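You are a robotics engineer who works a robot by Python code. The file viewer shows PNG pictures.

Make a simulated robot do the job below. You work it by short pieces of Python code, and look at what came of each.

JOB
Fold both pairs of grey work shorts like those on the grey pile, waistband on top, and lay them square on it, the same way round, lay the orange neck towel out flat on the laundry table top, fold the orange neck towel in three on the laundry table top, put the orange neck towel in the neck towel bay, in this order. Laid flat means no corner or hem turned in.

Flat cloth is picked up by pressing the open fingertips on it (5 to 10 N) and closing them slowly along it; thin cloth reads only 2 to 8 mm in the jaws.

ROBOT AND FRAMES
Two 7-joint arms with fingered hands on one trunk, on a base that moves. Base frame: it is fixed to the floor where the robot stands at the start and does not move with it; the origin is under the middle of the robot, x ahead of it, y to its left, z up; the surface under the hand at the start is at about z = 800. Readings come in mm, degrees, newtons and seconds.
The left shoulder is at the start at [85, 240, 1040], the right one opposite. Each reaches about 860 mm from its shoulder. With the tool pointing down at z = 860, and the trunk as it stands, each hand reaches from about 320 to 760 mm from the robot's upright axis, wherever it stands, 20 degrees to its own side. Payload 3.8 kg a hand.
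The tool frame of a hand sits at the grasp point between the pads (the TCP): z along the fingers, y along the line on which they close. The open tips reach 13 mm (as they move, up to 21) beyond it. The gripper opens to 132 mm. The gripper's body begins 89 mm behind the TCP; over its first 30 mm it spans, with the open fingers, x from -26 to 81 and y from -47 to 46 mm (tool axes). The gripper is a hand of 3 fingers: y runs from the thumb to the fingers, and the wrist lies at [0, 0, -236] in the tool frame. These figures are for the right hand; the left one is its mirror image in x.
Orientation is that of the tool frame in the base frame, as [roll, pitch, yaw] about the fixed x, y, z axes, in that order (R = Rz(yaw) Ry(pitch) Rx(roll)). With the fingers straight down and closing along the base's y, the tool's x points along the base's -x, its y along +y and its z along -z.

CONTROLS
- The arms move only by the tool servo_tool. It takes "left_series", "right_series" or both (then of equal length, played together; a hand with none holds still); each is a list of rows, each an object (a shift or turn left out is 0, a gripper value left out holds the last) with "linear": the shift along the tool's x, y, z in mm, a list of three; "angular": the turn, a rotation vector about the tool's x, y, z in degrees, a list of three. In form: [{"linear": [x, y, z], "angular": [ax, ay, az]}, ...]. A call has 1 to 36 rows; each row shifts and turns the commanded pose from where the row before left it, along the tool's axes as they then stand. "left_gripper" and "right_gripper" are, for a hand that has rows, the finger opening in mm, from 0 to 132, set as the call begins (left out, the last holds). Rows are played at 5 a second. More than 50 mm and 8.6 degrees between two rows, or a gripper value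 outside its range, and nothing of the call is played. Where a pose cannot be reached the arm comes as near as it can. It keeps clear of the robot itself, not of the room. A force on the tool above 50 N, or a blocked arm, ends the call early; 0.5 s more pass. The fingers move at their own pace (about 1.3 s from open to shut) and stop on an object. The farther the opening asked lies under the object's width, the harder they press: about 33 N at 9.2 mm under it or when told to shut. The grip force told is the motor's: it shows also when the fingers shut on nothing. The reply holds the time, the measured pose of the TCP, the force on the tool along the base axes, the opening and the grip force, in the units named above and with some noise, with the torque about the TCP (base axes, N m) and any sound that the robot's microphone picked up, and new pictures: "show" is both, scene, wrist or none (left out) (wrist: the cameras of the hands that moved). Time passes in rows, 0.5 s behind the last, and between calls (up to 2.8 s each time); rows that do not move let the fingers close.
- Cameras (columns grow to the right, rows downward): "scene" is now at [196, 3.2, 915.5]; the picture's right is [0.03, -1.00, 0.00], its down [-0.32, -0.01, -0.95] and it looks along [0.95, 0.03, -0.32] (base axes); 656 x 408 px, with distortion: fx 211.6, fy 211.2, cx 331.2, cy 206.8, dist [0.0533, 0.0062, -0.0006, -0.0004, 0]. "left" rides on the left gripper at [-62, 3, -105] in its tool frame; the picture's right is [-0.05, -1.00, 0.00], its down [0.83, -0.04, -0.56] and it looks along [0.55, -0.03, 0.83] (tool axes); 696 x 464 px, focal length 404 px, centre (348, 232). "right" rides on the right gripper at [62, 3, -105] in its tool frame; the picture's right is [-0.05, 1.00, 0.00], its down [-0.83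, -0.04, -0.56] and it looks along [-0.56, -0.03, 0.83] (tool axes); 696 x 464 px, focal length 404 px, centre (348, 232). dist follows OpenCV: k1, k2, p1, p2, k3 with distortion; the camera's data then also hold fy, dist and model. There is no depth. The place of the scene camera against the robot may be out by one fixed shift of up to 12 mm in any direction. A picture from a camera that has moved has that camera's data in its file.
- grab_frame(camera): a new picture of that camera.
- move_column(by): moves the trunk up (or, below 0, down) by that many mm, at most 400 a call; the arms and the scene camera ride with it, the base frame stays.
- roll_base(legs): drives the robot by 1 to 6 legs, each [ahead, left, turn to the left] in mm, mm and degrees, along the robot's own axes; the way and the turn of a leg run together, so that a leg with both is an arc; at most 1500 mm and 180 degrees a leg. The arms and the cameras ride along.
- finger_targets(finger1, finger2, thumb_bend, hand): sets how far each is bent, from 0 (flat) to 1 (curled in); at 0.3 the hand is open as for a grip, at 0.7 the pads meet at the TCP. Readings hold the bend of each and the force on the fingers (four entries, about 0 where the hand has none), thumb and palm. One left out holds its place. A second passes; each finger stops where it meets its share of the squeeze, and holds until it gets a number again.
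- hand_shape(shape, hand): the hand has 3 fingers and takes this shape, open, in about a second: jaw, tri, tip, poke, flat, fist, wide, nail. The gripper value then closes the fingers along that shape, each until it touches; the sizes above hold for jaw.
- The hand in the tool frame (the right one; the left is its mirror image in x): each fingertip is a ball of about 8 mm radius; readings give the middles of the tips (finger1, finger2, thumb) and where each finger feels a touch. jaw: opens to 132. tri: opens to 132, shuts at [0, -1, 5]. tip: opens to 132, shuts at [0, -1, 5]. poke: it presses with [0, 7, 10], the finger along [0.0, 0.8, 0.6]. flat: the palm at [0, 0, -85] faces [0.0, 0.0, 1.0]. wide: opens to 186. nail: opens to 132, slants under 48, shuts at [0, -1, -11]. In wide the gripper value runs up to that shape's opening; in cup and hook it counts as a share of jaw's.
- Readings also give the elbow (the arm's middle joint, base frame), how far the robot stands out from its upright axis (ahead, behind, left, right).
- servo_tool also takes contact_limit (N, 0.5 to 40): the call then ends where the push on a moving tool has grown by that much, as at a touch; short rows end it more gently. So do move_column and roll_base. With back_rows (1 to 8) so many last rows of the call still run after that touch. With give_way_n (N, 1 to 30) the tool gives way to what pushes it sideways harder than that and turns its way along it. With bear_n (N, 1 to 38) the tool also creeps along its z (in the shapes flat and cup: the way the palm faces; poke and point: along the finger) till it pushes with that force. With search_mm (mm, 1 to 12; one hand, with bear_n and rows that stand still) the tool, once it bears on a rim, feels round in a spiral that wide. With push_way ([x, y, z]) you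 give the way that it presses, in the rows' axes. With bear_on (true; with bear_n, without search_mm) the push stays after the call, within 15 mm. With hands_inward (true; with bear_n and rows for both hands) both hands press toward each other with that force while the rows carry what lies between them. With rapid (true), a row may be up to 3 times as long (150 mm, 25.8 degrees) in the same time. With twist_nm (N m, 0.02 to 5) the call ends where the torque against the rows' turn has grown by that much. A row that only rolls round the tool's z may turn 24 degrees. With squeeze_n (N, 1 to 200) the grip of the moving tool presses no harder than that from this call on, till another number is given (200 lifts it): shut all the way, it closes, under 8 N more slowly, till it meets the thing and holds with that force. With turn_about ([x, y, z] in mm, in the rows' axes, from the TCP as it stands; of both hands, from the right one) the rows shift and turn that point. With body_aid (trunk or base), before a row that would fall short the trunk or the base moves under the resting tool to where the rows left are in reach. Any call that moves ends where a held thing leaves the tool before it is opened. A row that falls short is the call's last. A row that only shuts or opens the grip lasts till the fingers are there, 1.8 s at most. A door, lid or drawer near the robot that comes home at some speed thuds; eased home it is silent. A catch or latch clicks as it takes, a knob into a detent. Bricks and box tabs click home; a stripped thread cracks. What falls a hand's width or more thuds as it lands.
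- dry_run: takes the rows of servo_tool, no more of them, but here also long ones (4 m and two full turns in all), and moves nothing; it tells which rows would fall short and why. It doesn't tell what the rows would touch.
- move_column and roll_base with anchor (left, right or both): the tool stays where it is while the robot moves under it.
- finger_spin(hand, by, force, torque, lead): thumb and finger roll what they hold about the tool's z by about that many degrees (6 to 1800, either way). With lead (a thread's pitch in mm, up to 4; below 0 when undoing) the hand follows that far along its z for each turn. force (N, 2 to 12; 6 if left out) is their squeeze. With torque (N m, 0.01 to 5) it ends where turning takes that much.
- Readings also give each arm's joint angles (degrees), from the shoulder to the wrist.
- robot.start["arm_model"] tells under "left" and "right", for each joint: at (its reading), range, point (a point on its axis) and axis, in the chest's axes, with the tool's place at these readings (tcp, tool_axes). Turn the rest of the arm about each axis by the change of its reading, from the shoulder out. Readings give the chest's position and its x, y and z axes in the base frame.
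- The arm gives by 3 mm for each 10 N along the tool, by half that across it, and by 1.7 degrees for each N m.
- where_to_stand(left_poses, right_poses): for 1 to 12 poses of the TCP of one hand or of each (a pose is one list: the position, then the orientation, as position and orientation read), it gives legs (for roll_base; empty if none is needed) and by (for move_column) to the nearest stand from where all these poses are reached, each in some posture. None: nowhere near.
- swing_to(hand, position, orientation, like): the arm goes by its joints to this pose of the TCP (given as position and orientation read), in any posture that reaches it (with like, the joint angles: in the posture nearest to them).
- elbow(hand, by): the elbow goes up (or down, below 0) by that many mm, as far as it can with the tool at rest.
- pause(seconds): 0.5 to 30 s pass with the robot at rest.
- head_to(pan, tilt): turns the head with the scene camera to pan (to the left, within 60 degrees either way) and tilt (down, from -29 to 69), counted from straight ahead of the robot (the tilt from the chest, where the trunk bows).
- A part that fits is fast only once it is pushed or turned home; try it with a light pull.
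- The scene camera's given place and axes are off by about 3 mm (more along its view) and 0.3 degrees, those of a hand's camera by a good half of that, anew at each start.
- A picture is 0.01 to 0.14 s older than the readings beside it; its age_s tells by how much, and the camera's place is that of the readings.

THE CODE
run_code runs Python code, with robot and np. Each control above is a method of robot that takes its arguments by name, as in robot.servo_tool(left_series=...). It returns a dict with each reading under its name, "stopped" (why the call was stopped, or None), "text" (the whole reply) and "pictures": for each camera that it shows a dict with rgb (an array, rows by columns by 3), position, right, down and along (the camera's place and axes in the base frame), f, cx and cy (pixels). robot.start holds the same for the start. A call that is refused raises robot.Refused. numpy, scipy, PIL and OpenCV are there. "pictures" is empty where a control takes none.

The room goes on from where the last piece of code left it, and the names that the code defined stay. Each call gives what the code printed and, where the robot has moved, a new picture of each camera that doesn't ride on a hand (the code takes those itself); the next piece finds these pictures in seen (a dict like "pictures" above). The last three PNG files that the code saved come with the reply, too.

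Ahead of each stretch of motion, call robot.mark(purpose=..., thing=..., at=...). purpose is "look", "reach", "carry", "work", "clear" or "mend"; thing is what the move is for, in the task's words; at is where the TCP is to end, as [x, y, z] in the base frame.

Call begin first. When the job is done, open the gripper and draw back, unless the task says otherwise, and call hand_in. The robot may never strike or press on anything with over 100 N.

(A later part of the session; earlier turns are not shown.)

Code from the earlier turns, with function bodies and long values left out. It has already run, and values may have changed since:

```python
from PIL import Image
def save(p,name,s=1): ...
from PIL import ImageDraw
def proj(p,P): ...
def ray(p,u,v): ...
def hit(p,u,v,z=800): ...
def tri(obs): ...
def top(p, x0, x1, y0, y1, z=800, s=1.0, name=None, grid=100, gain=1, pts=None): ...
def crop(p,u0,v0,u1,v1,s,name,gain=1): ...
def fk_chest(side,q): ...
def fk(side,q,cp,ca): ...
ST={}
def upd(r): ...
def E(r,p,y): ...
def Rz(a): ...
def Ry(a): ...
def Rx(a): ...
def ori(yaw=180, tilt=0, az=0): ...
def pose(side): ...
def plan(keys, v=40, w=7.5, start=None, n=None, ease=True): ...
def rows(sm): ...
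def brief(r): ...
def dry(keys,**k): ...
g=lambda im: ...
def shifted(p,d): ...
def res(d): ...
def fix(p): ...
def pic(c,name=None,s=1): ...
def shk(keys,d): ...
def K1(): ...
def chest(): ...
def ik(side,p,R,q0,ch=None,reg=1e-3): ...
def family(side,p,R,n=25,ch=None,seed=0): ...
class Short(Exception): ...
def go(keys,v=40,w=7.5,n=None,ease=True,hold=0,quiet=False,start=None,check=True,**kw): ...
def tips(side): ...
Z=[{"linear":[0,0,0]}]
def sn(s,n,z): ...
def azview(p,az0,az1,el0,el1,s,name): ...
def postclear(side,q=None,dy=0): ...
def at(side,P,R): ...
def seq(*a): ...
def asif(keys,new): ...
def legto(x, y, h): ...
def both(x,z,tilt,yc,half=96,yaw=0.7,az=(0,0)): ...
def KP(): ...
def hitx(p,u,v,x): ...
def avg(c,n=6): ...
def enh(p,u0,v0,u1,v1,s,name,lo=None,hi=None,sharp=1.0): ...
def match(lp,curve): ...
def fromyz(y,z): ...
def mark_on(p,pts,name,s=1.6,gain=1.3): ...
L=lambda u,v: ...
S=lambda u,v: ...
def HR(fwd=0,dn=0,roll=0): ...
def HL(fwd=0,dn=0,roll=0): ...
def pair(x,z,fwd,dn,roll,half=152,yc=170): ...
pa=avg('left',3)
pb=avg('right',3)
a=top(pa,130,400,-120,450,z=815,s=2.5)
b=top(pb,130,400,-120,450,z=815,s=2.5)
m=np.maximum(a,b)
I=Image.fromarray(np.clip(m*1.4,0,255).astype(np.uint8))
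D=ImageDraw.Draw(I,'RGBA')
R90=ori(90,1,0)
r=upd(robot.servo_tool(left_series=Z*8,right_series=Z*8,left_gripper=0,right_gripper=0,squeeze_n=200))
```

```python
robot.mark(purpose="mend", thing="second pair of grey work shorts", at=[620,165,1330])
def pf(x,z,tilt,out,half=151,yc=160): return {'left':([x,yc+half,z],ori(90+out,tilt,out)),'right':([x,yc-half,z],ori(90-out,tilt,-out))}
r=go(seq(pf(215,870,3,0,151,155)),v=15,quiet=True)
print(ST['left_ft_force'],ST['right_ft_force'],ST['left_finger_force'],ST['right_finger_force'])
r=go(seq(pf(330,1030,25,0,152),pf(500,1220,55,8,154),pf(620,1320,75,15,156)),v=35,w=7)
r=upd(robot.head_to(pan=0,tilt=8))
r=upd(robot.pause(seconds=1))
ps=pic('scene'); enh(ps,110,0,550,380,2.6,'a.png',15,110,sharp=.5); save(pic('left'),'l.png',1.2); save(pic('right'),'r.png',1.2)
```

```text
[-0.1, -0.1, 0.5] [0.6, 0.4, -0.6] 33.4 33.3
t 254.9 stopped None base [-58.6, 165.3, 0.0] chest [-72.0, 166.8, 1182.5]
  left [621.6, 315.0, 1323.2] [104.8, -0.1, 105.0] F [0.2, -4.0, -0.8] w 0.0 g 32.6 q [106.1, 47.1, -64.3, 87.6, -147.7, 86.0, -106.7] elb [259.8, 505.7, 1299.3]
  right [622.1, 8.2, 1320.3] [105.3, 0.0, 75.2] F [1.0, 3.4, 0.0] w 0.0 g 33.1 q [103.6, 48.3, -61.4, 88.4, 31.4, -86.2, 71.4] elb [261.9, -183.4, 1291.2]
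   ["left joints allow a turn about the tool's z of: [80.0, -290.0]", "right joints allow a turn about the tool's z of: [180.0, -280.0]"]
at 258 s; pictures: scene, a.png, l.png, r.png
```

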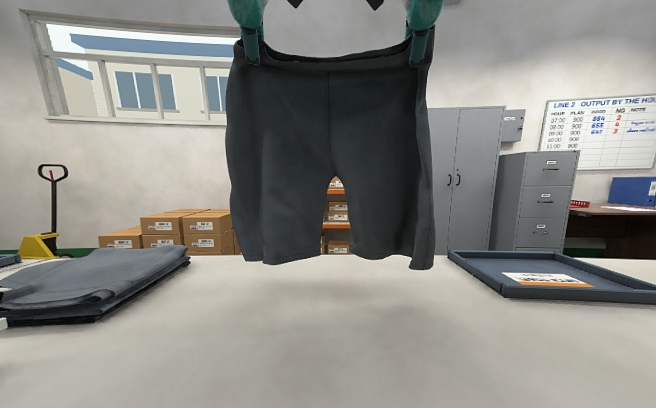

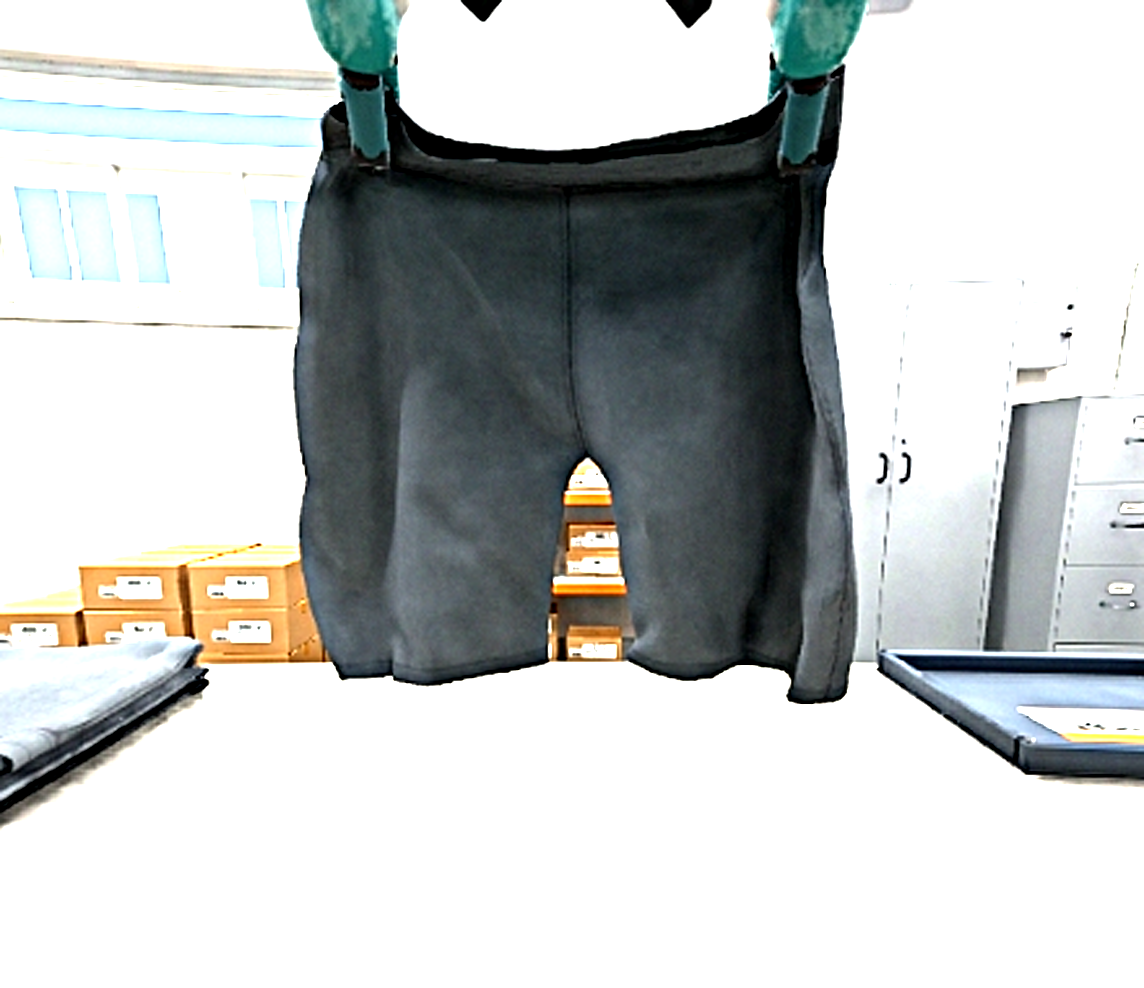

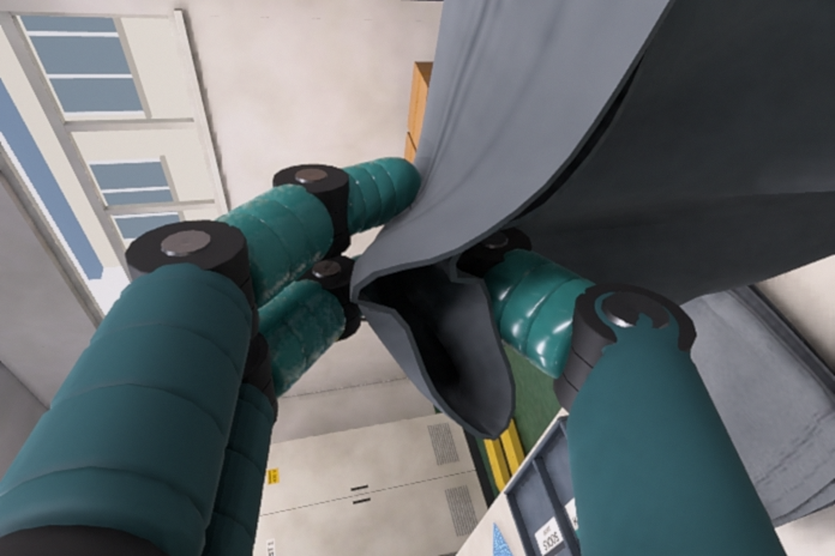

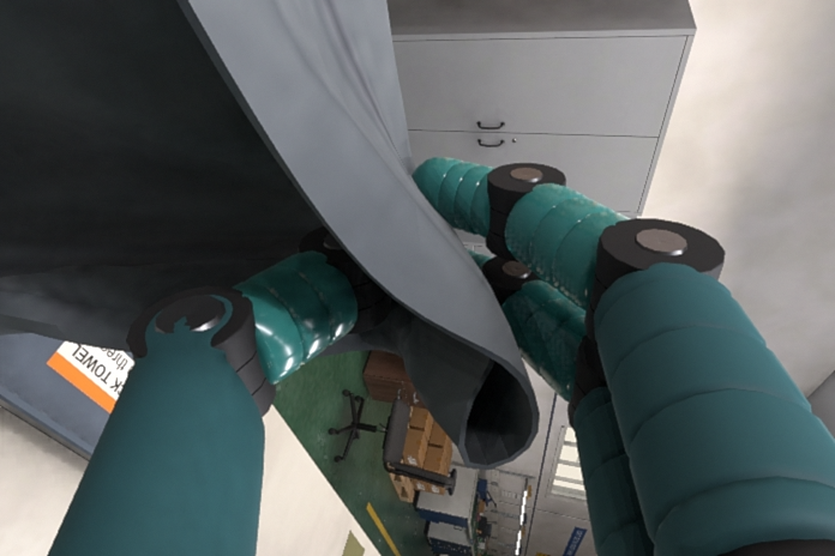

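```python
k={'right':[([622,12,1320],ori(90+25,80,25))]}
r=go(k,w=9 if False else 8,hold=5)
ps=pic('scene'); enh(ps,200,0,480,300,3.6,'a.png',15,110,sharp=.5); save(pic('right'),'r.png',1.2)
```

```text
t 263.8 stopped None base [-58.6, 165.3, 0.0] chest [-72.1, 166.7, 1182.6]
  left [620.2, 315.6, 1322.0] [104.9, 0.0, 105.0] F [-0.2, -0.9, -0.9] w 0.0 g 32.8 q [105.9, 47.3, -64.3, 87.8, -147.7, 86.0, -106.6] elb [258.8, 511.6, 1294.4]
  right [622.3, 10.8, 1317.9] [100.0, 0.1, 114.7] F [0.0, 0.5, -0.9] w 0.0 g 33.5 q [91.1, 66.7, -54.8, 93.3, 57.9, -37.8, 40.8] elb [205.7, -278.4, 1258.8]
   ["right joints allow a turn about the tool's z of: [270.0, -350.0]"]
at 264 s; pictures: scene, a.png, r.png
```

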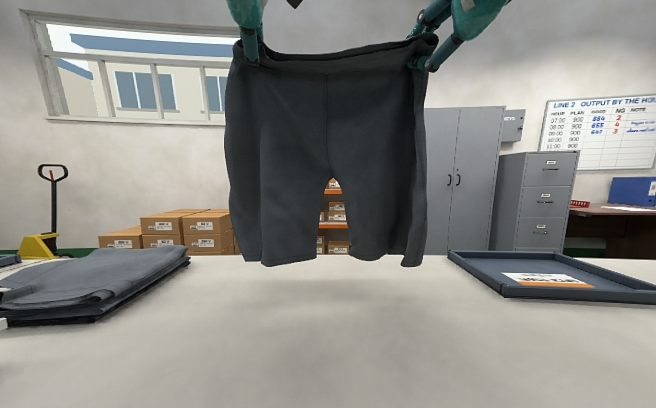

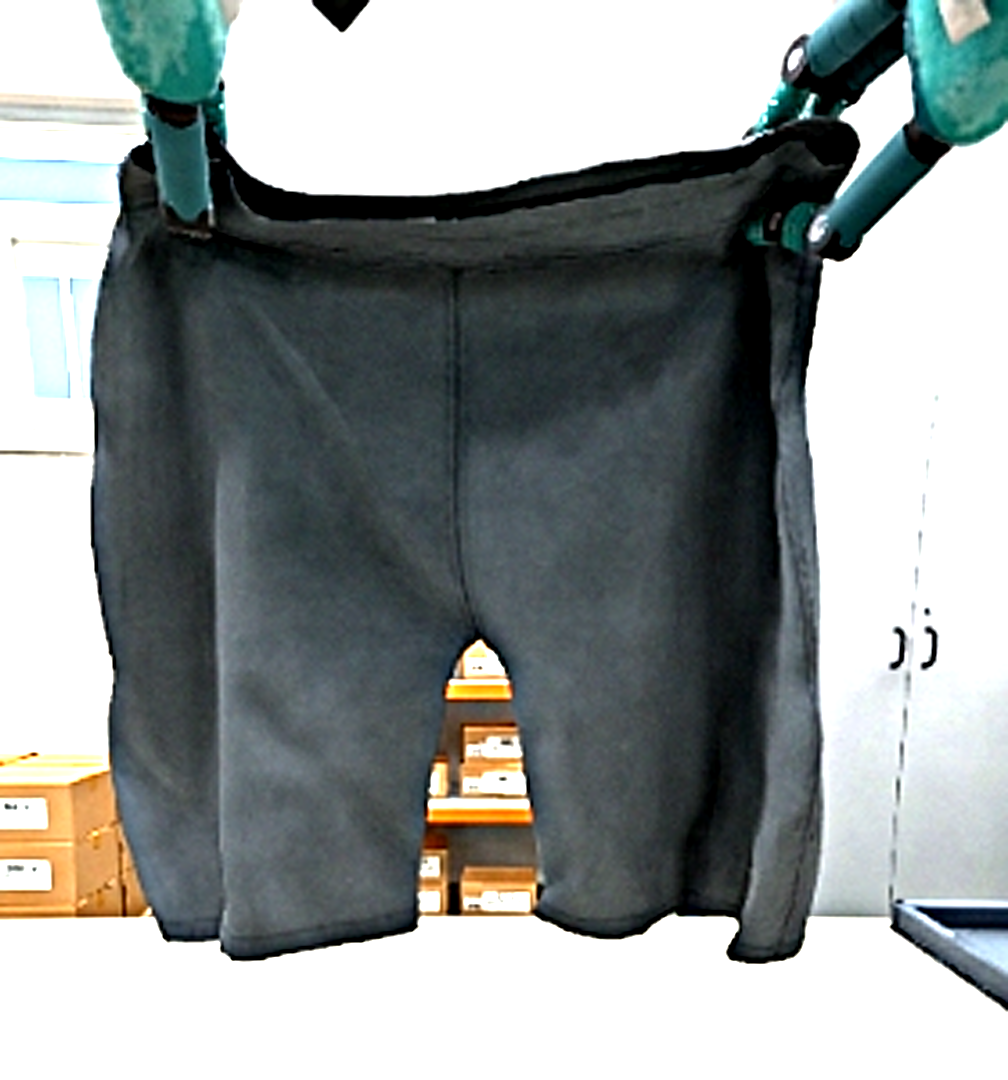

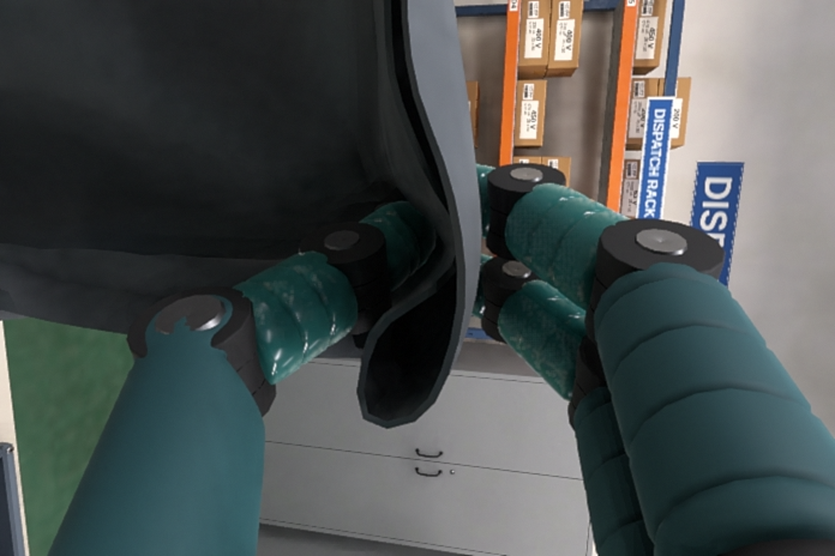

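```python
import inspect
print(pose('left'),pose('right'))
p=pic('scene','s.png',2)
```

```text
(array([ 620.2,  315.6, 1322. ]), Rotation.from_matrix(array([[-2.58819045e-01,  2.48371206e-01,  9.33447613e-01],
                            [ 9.65925826e-01,  6.65508640e-02,  2.50116534e-01],
                            [ 1.11022302e-16,  9.66376079e-01, -2.57132793e-01]]))) (array([ 622.3,   10.8, 1317.9]), Rotation.from_matrix(array([[-0.41786644,  0.15704255,  0.89483254],
                            [ 0.90850679,  0.07412341,  0.41124339],
                            [-0.00174533,  0.98480625, -0.17364791]])))
at 264 s; pictures: s.png
```

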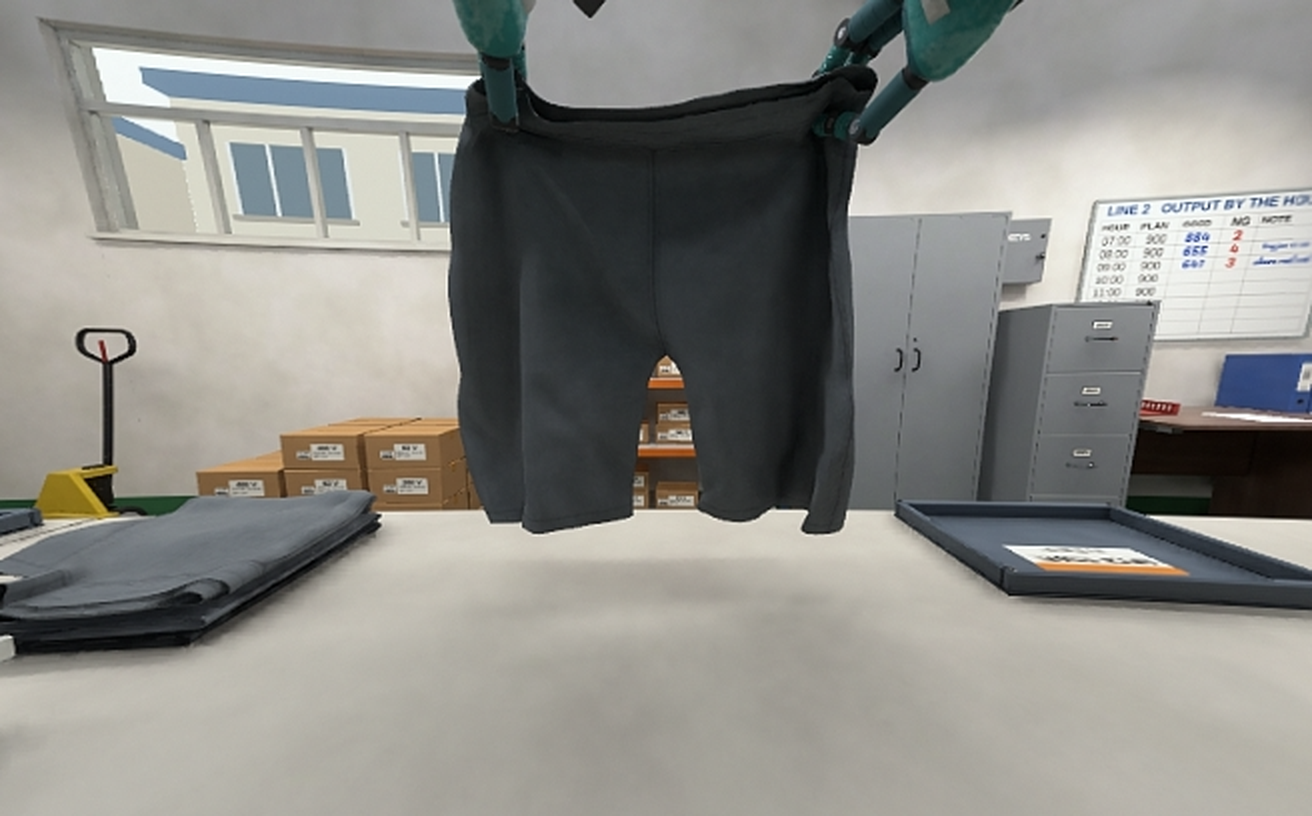

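```python
p=avg('scene',8)
enh(p,210,20,450,285,4,'e.png',lo=10,hi=95)
print(p['position'],p['along'])
for z in (870,885,900):
    print(z,[hit(p,u/2,v/2,z).round()[:2].tolist() for u,v in [(490,522),(520,522),(530,532),(633,517),(700,510),(735,521),(775,509),(808,508),(802,532),(842,533),(848,515)]])
save(pic('left'),'l.png',1);save(pic('right'),'r.png',1)
```

```text
[ 160.93380734  169.46161653 1093.68433166] [ 0.9903  0.0018 -0.1392]
870 [[708.0, 401.0], [707.0, 361.0], [674.0, 338.0], [722.0, 211.0], [749.0, 116.0], [709.0, 72.0], [754.0, 7.0], [760.0, -42.0], [675.0, -6.0], [673.0, -55.0], [734.0, -89.0]]
885 [[671.0, 385.0], [670.0, 348.0], [640.0, 326.0], [685.0, 208.0], [710.0, 120.0], [672.0, 79.0], [715.0, 18.0], [719.0, -28.0], [641.0, 6.0], [639.0, -40.0], [695.0, -71.0]]
900 [[634.0, 370.0], [634.0, 335.0], [606.0, 315.0], [647.0, 206.0], [670.0, 123.0], [636.0, 85.0], [675.0, 29.0], [679.0, -14.0], [606.0, 17.0], [605.0, -25.0], [657.0, -54.0]]
at 264 s; pictures: e.png, l.png, r.png
```

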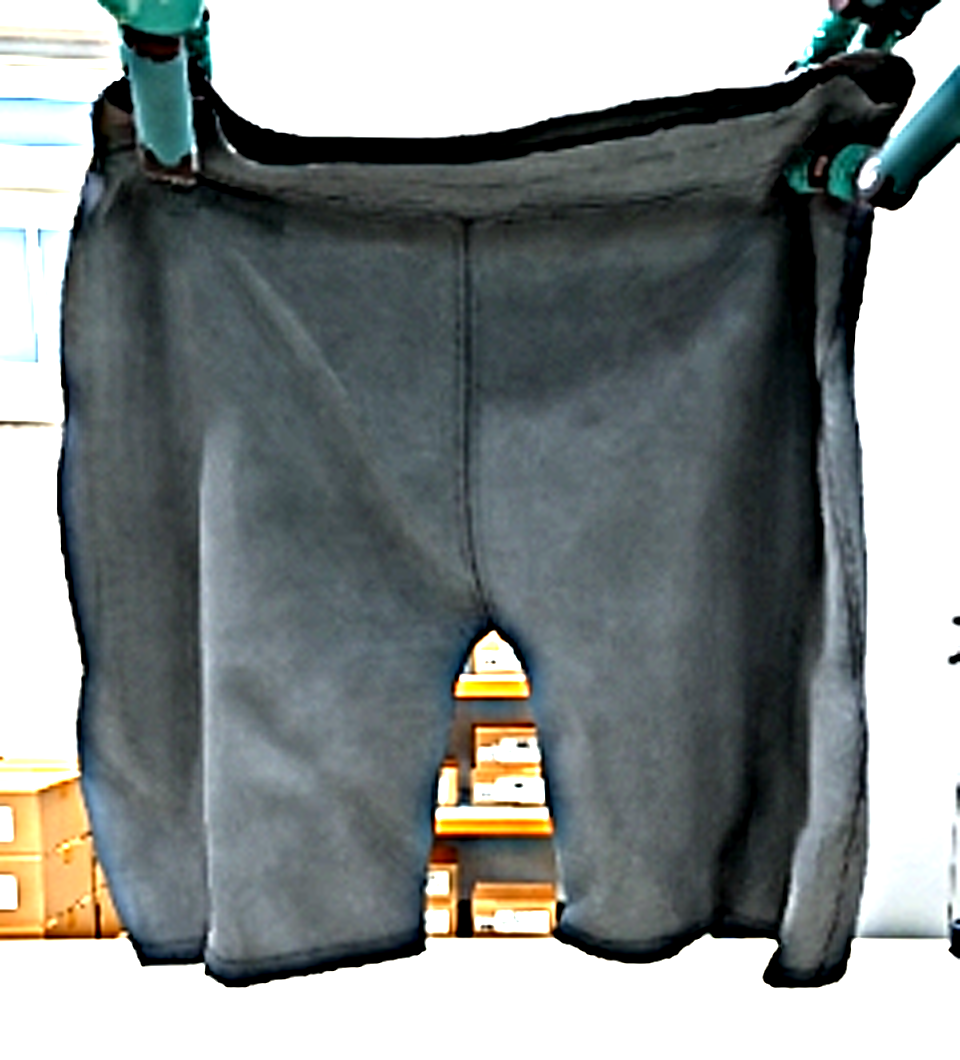

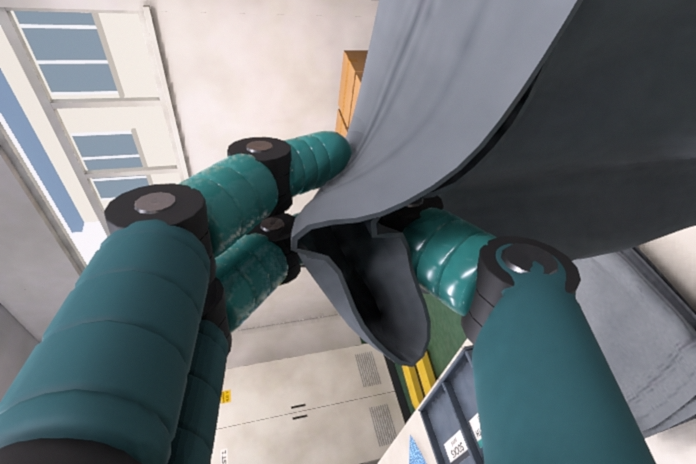

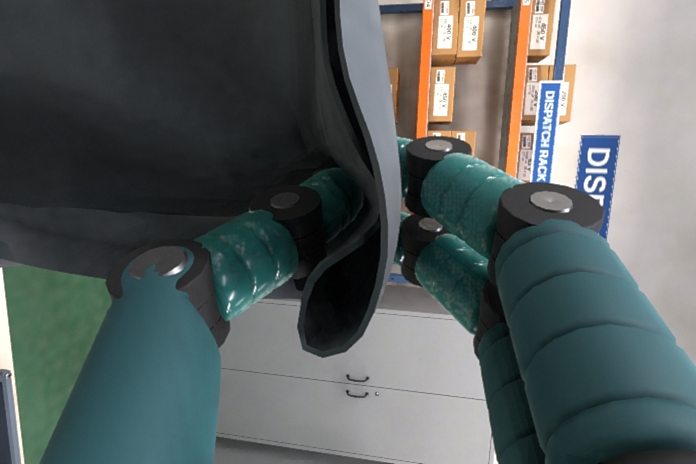

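```python
def pr(x,z,tilt,out,roll,half=152,yc=160,yaw=0):
    d=pf(0,0,tilt,out,half,0); Q=Rz(yaw)*Rx(roll)
    return {s:(Q.apply(d[s][0])+[x,yc,z],Q*d[s][1]) for s in d}
robot.mark(purpose='carry',thing='grey work shorts (second pair)',at=[820,160,1320])
r=upd(robot.roll_base(legs=[[55,0,0]]));brief(r)
k=seq(pr(810,1320,80,12,18,yc=130))
print(k)
dry(k)
```

```text
t 265.7 stopped None base [1.8, 168.7, 0.3] chest [-19.5, 167.2, 1183.2]
  left [673.5, 317.2, 1324.1] [104.8, 0.0, 105.1] F [-0.1, -1.1, -0.8] w 0.0 g 32.9 q [105.9, 47.3, -64.3, 87.8, -147.7, 86.1, -106.6] elb [316.4, 504.3, 1298.6]
  right [674.9, 9.5, 1318.8] [99.9, 0.2, 114.7] F [-0.3, 1.1, -0.5] w 0.0 g 33.0 q [91.2, 66.7, -54.8, 93.4, 57.9, -37.8, 40.8] elb [263.4, -281.5, 1261.6]
{'left': [(array([ 810.        ,  274.56059048, 1366.97058314]), Rotation.from_matrix(array([[-0.20791169,  0.16985355,  0.96328734],
                            [ 0.93027365, -0.26998588,  0.24839196],
                            [ 0.30226423,  0.94776442, -0.10187706]])))], 'right': [(array([ 810.        ,  -14.56059048, 1273.02941686]), Rotation.from_matrix(array([[ 0.20791169,  0.16985355,  0.96328734],
                            [ 0.93027365, -0.33865879, -0.14107148],
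                            [ 0.30226423,  0.92545124, -0.2284214 ]])))]}
7 rows; every row is in reach
left fingertips at the last pose, as now bent (base frame): [[820.0, 262.0, 1368.0], [814.0, 285.0, 1373.0], [814.0, 276.0, 1361.0]]
right fingertips at the last pose, as now bent (base frame): [[819.0, -5.0, 1281.0], [814.0, -27.0, 1272.0], [813.0, -12.0, 1267.0]]
at 266 s; pictures: scene
```

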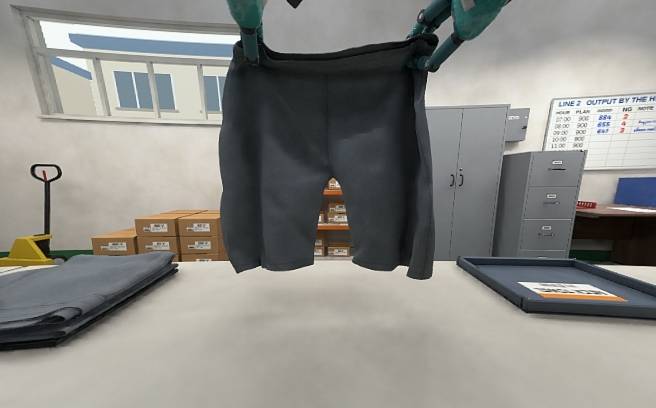

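```python
k=seq(pr(810,1325,80,10,18,yc=140,half=153))
r=go(k,v=30,hold=2)
p=avg('scene',6)
enh(p,220,20,460,290,4,'e.png',lo=10,hi=95)
```

```text
t 271.4 stopped None base [2.0, 168.7, 0.3] chest [-17.4, 167.4, 1184.1]
  left [809.2, 285.0, 1372.4] [96.8, -17.6, 100.4] F [-0.7, 0.9, -1.0] w 0.0 g 33.1 q [115.2, 23.7, -74.8, 31.2, -146.7, 50.6, -134.4] elb [326.2, 367.0, 1311.5]
  right [810.0, -4.3, 1280.3] [103.0, -17.9, 79.8] F [0.7, 0.9, -0.5] w 0.0 g 33.5 q [96.6, 36.5, -54.3, 55.2, 24.8, -53.9, 73.8] elb [340.5, -135.7, 1236.2]
   ["left joints allow a turn about the tool's z of: [40.0, -310.0]", "right joints allow a turn about the tool's z of: [170.0, -290.0]"]
at 272 s; pictures: scene, e.png
```

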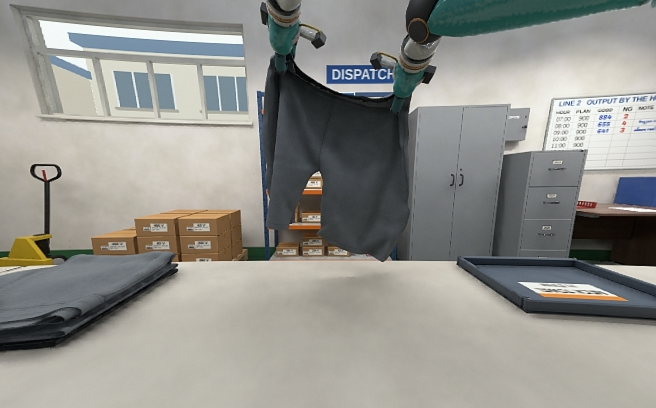

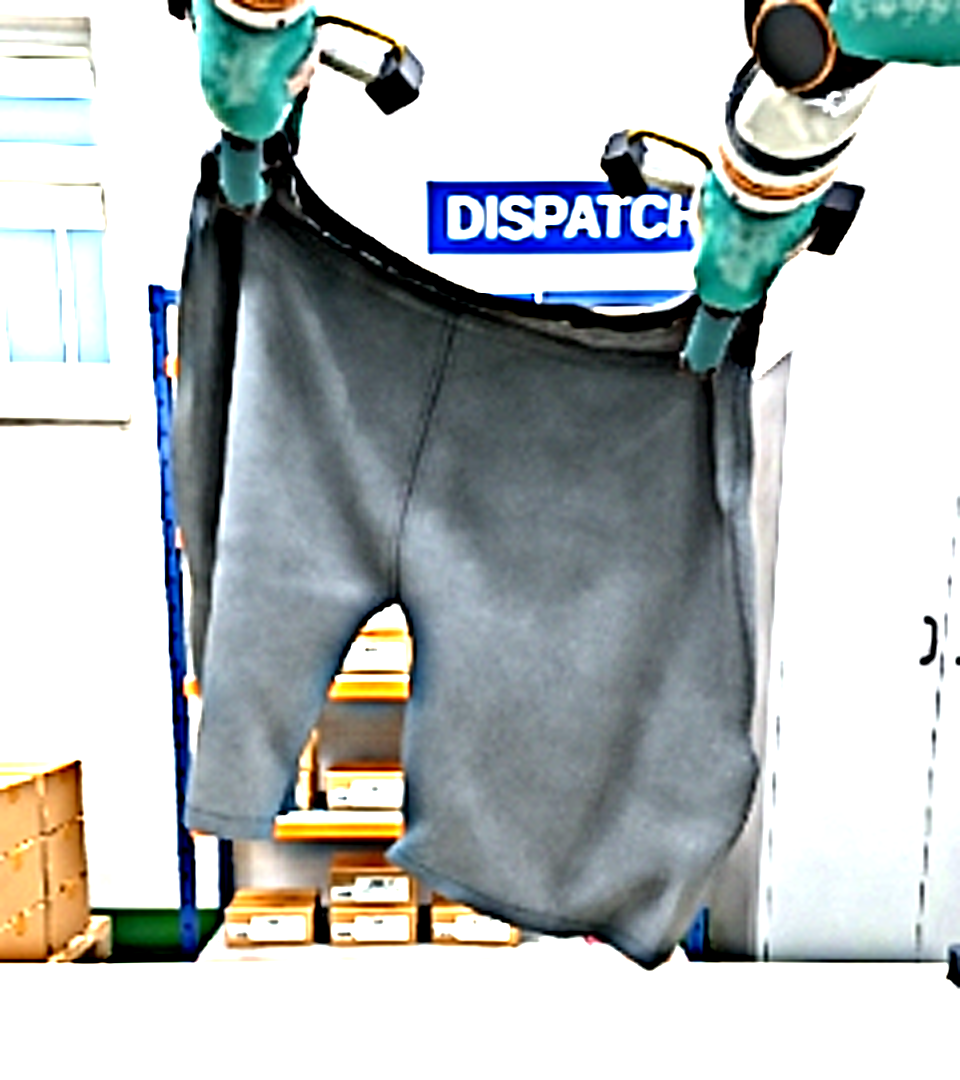

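```python
robot.mark(purpose='carry',thing='grey work shorts (second pair)',at=[700,160,1225])
k=seq(pr(780,1265,78,10,16,yc=145,half=153),pr(700,1228,75,10,6,yc=160,half=153))
r=go(k,v=20,hold=1)
p=avg('scene',6)
enh(p,200,40,470,310,4,'e.png',lo=10,hi=95)
```

```text
t 274.5 stopped None base [2.0, 168.7, 0.3] chest [-17.8, 167.3, 1184.3]
  left [701.2, 311.7, 1243.9] [103.7, -6.1, 99.9] F [0.6, -1.7, -2.1] w 0.0 g 32.7 q [103.5, 48.5, -76.6, 89.4, -151.3, 75.2, -101.9] elb [315.7, 520.7, 1282.7]
  right [700.7, 8.1, 1209.0] [106.3, -5.9, 79.7] F [-0.4, 1.0, -1.1] w 0.0 g 32.5 q [87.9, 47.9, -58.2, 92.8, 21.8, -76.7, 78.7] elb [318.2, -202.9, 1211.3]
   ["left joints allow a turn about the tool's z of: [110.0, -290.0]", "right joints allow a turn about the tool's z of: [170.0, -310.0]"]
at 275 s; pictures: scene, e.png
```

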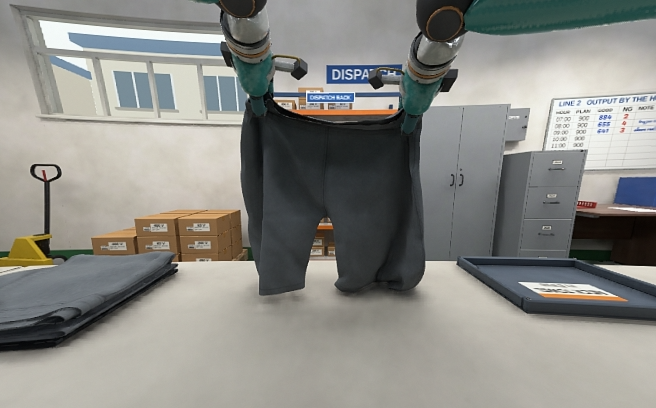

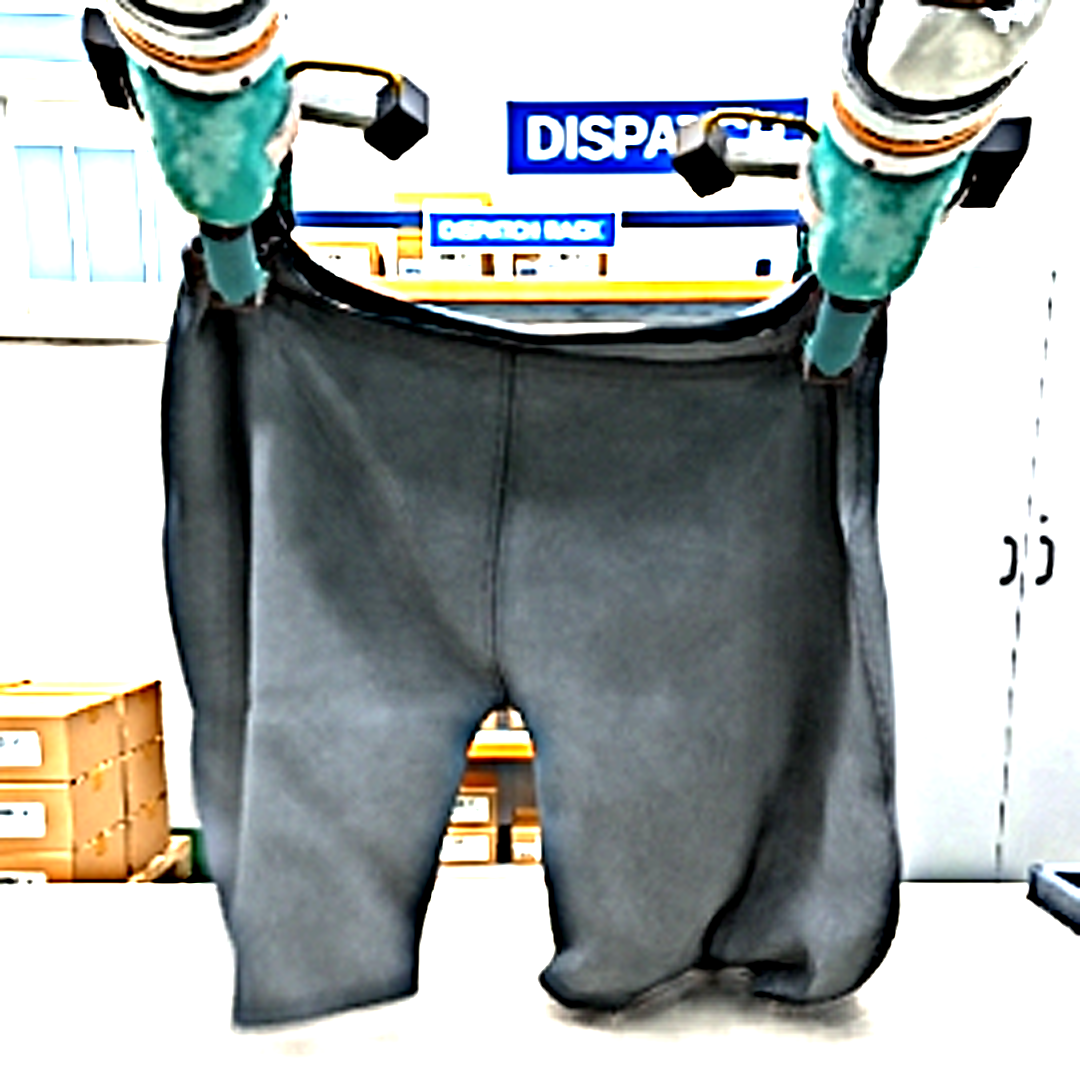

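```python
robot.mark(purpose='carry',thing='grey work shorts (second pair)',at=[560,150,1150])
k=seq(pr(650,1212,72,10,0,yc=155,half=153),pr(560,1150,68,10,-2,yc=150,half=153))
r=go(k,v=20,hold=1)
p=avg('scene',6)
enh(p,180,60,480,340,3.5,'e.png',lo=10,hi=95)
```

```text
t 277.5 stopped None base [2.0, 168.7, 0.3] chest [-18.6, 166.4, 1184.1]
  left [561.1, 302.0, 1145.4] [112.2, 1.9, 100.2] F [-0.9, -1.1, -0.8] w 0.0 g 32.9 q [95.4, 55.2, -74.7, 122.8, -149.4, 94.6, -81.3] elb [301.3, 562.1, 1250.9]
  right [559.9, -3.1, 1157.1] [111.5, 1.9, 80.2] F [0.3, 2.0, -1.4] w 0.0 g 32.9 q [83.2, 57.4, -59.3, 124.9, 26.6, -98.0, 83.9] elb [291.6, -254.6, 1203.7]
   ["left joints allow a turn about the tool's z of: [140.0, -270.0]", "right joints allow a turn about the tool's z of: [170.0, -310.0]"]
at 278 s; pictures: scene, e.png
```

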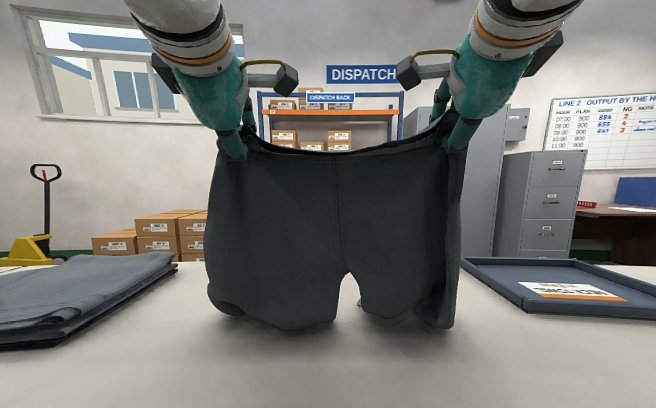

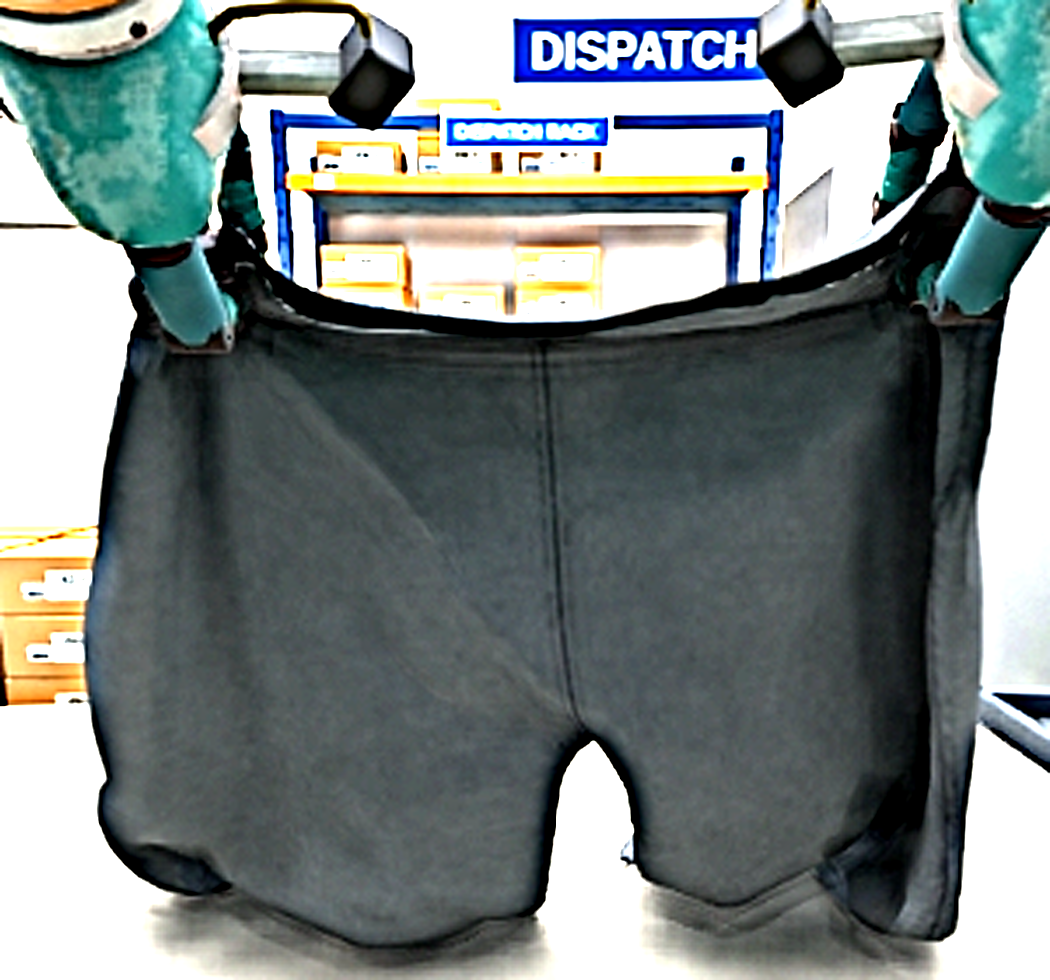

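```python
robot.mark(purpose='carry',thing='grey work shorts (second pair)',at=[500,240,1090])
k=seq(pr(500,1095,64,10,2,yc=240,half=153))
r=go(k,v=20,hold=1)
p=avg('scene',6)
enh(p,120,90,480,370,3,'e.png',lo=10,hi=95)
```

```text
t 279.9 stopped None base [2.0, 168.7, 0.3] chest [-18.3, 166.4, 1184.1]
  left [497.9, 391.9, 1101.1] [115.7, -1.9, 100.1] F [-0.1, -1.9, -0.9] w 0.0 g 33.0 q [88.1, 72.8, -76.2, 139.6, -150.1, 91.8, -81.1] elb [237.5, 641.7, 1246.1]
  right [499.0, 87.7, 1089.7] [116.5, -1.7, 79.8] F [-0.9, -0.5, -1.3] w 0.0 g 33.1 q [82.1, 39.6, -64.8, 127.4, 22.7, -113.4, 95.7] elb [330.4, -172.5, 1159.3]
   ["left joints allow a turn about the tool's z of: [130.0, -290.0]", "right joints allow a turn about the tool's z of: [80.0, -340.0]"]
at 280 s; pictures: scene, e.png
```

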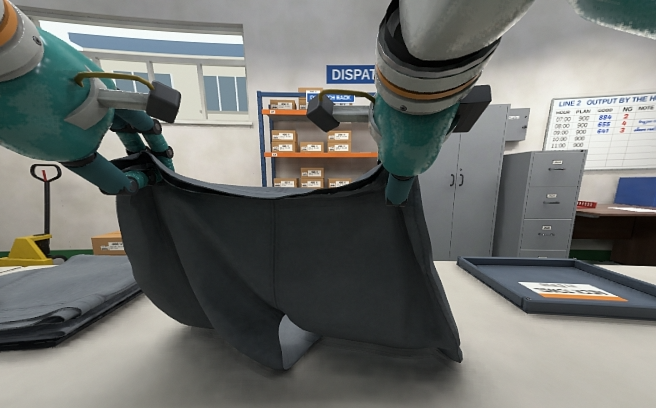

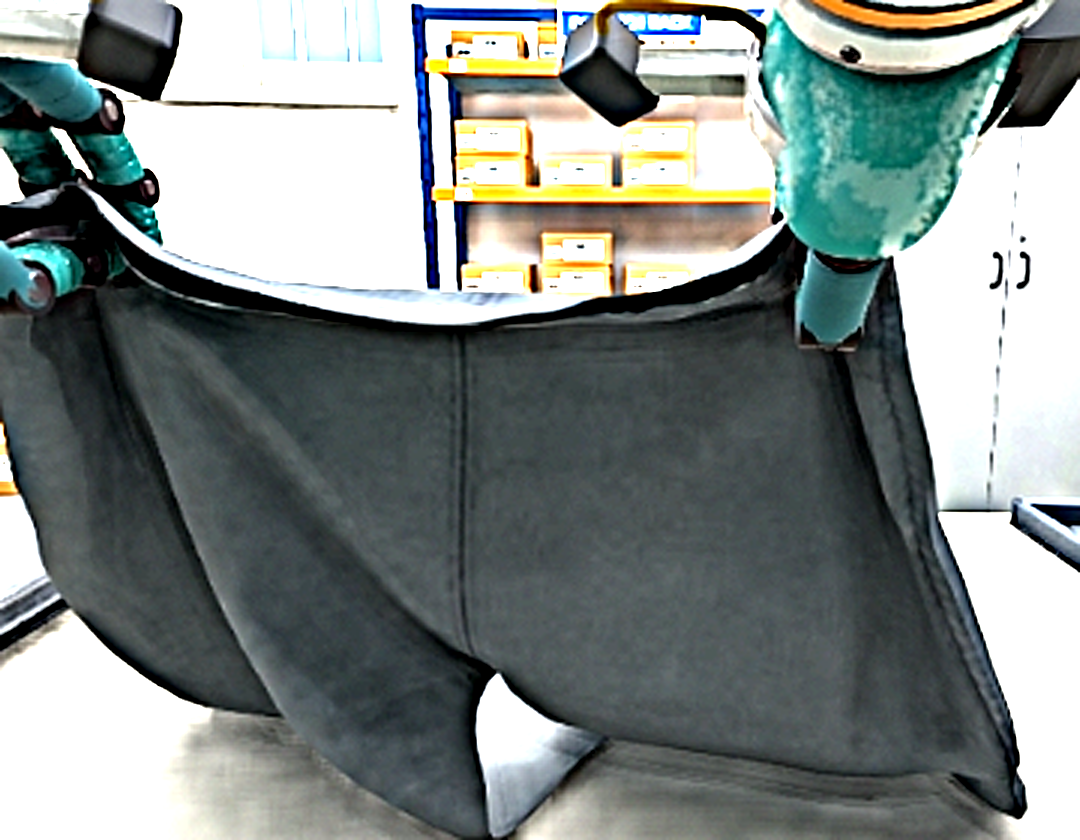

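```python
robot.mark(purpose='carry',thing='grey work shorts (second pair)',at=[280,200,930])
r=go(seq(pr(455,1045,60,10,0,yc=225,half=153)),v=25,quiet=True)
r=upd(robot.roll_base(legs=[[-130,-15,0]]));brief(r)
k=seq(pr(280,940,55,10,0,yc=200,half=153))
r=go(k,v=25,hold=1)
p=pic('scene','s.png',2)
save(pic('left'),'l.png',1);save(pic('right'),'r.png',1)
```

```text
t 285.1 stopped None base [-125.3, 152.1, -0.0] chest [-144.5, 151.9, 1183.5]
  left [331.6, 364.2, 1041.8] [120.4, -0.1, 99.9] F [0.3, -2.1, -1.1] w 0.0 g 33.2 q [140.9, 47.1, -146.5, 143.9, -151.4, 70.9, -26.5] elb [120.4, 461.5, 1428.3]
  right [328.9, 54.6, 1044.5] [120.2, -0.1, 80.0] F [-0.4, 2.1, -1.2] w 0.0 g 33.3 q [83.5, 42.4, -73.3, 135.3, 27.0, -115.2, 105.8] elb [197.3, -198.7, 1165.0]
Traceback (most recent call last):
  File "code93", line 5, in <module>
    r=go(k,v=25,hold=1)
  File "code17", line 9, in go
    if 'every row is in reach' not in d['text']: raise Short(d['text'])
                                                 ^^^^^^^^^^^^^^^^^^^^^^
Short: left hand would fall short: row 2, 3 (row 2: joint 3, 4 at its end (1 is at the shoulder); short by 17.0 mm and 1.0 degrees; the last pose is in reach with the trunk moved by -350.0 mm; with body_aid the robot looks for a place from which the rows are in reach)
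left fingertips at the last pose, as now bent (base frame): [[290.0, 342.0, 943.0], [283.0, 366.0, 941.0], [280.0, 353.0, 935.0]]
right fingertips at the last pose, as now bent (base frame): [[289.0, 59.0, 942.0], [284.0, 35.0, 942.0], [279.0, 49.0, 935.0]]
at 285 s; pictures: scene
```

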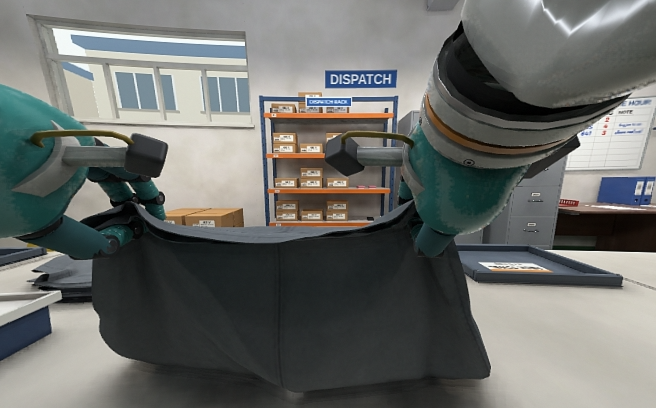

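```python
p=avg('scene',6);print(p['position'])
enh(p,60,170,540,408,2.5,'e.png',lo=10,hi=95)
for u,v in [(110,352),(200,378),(282,390),(400,382),(488,376)]: print(hit(p,u,v,806).round())
save(pic('left'),'l.png',1);save(pic('right'),'r.png',1)
```

```text
[  88.03380734  154.56161653 1093.28433166]
[425. 515. 806.]
[370. 342. 806.]
[349. 221. 806.]
[360.  58. 806.]
[375. -72. 806.]
at 286 s; pictures: e.png, l.png, r.png
```

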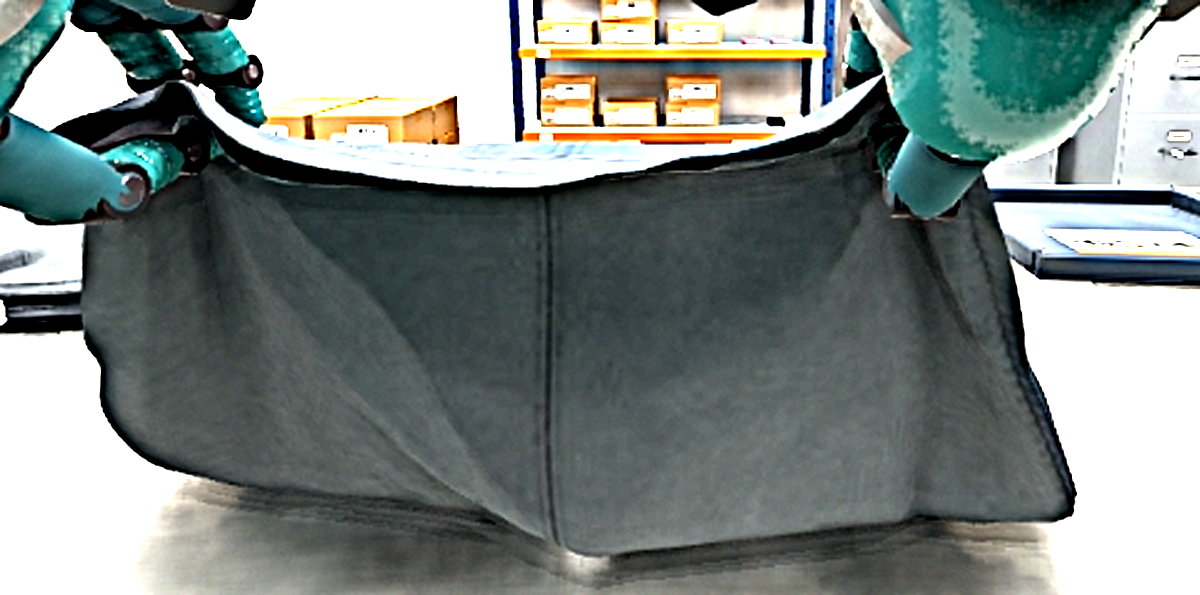

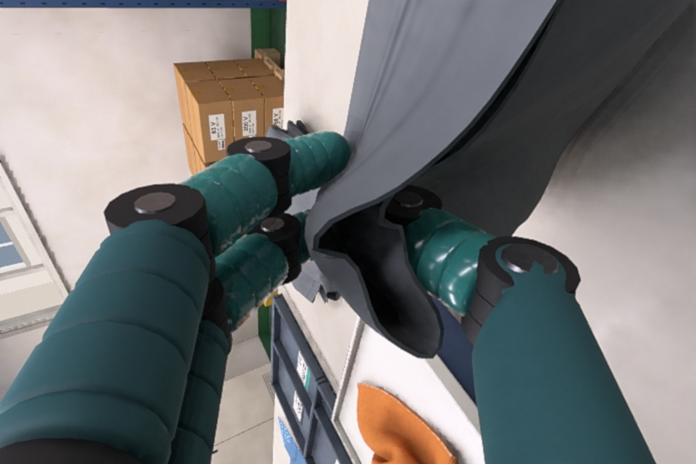

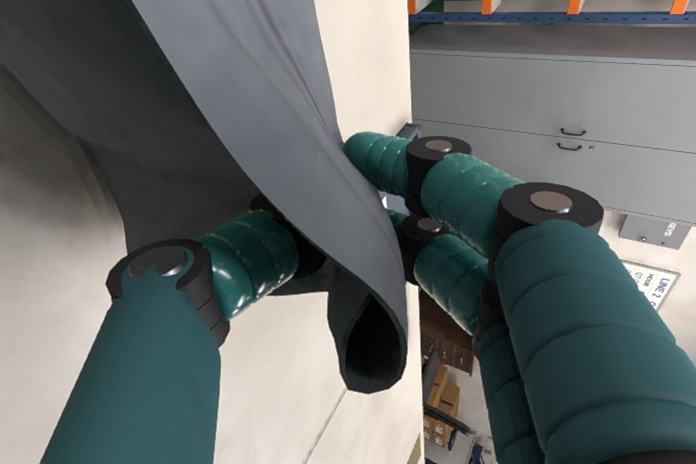

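```python
robot.mark(purpose='carry',thing='grey work shorts (second pair)',at=[140,205,840])
r=upd(robot.roll_base(legs=[[-170,40,0]],anchor='both'));brief(r)
k=seq(pr(310,985,58,10,0,yc=207,half=153),pr(250,910,56,10,0,yc=205,half=153),pr(185,860,55,10,0,yc=205,half=153))
dry(k,v=25)
```

```text
t 290.1 stopped None base [-294.9, 192.1, 0.0] chest [-313.3, 192.2, 1183.1]
  left [333.1, 364.2, 1042.6] [120.3, -0.1, 99.9] F [0.4, -1.3, -0.8] w 0.0 g 33.2 q [133.5, 36.8, -143.3, 106.2, -140.0, 47.7, -41.2] elb [-8.9, 455.4, 1395.6]
  right [330.9, 56.2, 1044.3] [120.0, -0.2, 80.1] F [0.0, 1.7, -0.1] w 0.0 g 33.2 q [83.6, 48.0, -71.7, 105.4, 26.5, -83.7, 89.4] elb [20.7, -189.2, 1178.6]
12 rows; every row is in reach
left fingertips at the last pose, as now bent (base frame): [[197.0, 347.0, 863.0], [190.0, 370.0, 861.0], [187.0, 358.0, 855.0]]
right fingertips at the last pose, as now bent (base frame): [[193.0, 63.0, 863.0], [188.0, 39.0, 863.0], [183.0, 52.0, 855.0]]
at 290 s; pictures: scene
```

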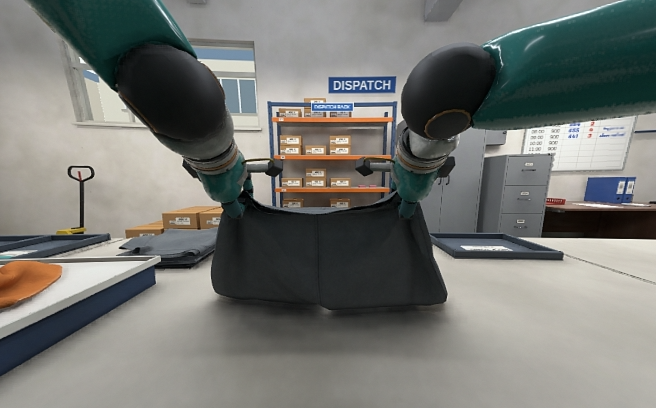

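```python
p0=p;p1=avg('scene',4)
print(tri([(p0,284,391),(p1,323,308)]),tri([(p0,489,376),(p1,446,301)]))
r=go(k,v=25,hold=1)
r=upd(robot.head_to(pan=0,tilt=25))
p=avg('scene',6)
enh(p,160,110,500,310,3.5,'e.png',lo=10,hi=190)
top(p,100,750,-250,650,806,1.3,'t.png');
```

```text
(array([329.82341831, 212.41745813, 824.45160047]), [array([1. , 0.7]), array([-0.6, -0.4])]) (array([350.57099065, -52.1253475 , 829.82571704]), [array([-1.4,  0.3]), array([ 0.8, -0.3])])
t 294.0 stopped None base [-294.9, 192.1, 0.0] chest [-313.3, 191.9, 1183.2]
  left [185.5, 357.5, 860.5] [125.1, -0.1, 100.0] F [0.0, -0.3, 0.2] w 0.0 g 32.6 q [103.6, 35.7, -131.6, 122.3, -158.9, 80.8, -30.5] elb [45.8, 489.8, 1241.1]
  right [183.9, 52.7, 861.8] [125.0, 0.1, 80.0] F [-0.7, 0.3, 0.2] w 0.0 g 33.2 q [63.5, 44.9, -84.4, 121.6, 5.5, -93.9, 106.3] elb [-17.6, -202.3, 1070.2]
   ["left joints allow a turn about the tool's z of: [160.0, -220.0]", "right joints allow a turn about the tool's z of: [140.0, -340.0]"]
at 295 s; pictures: scene, e.png, t.png
```

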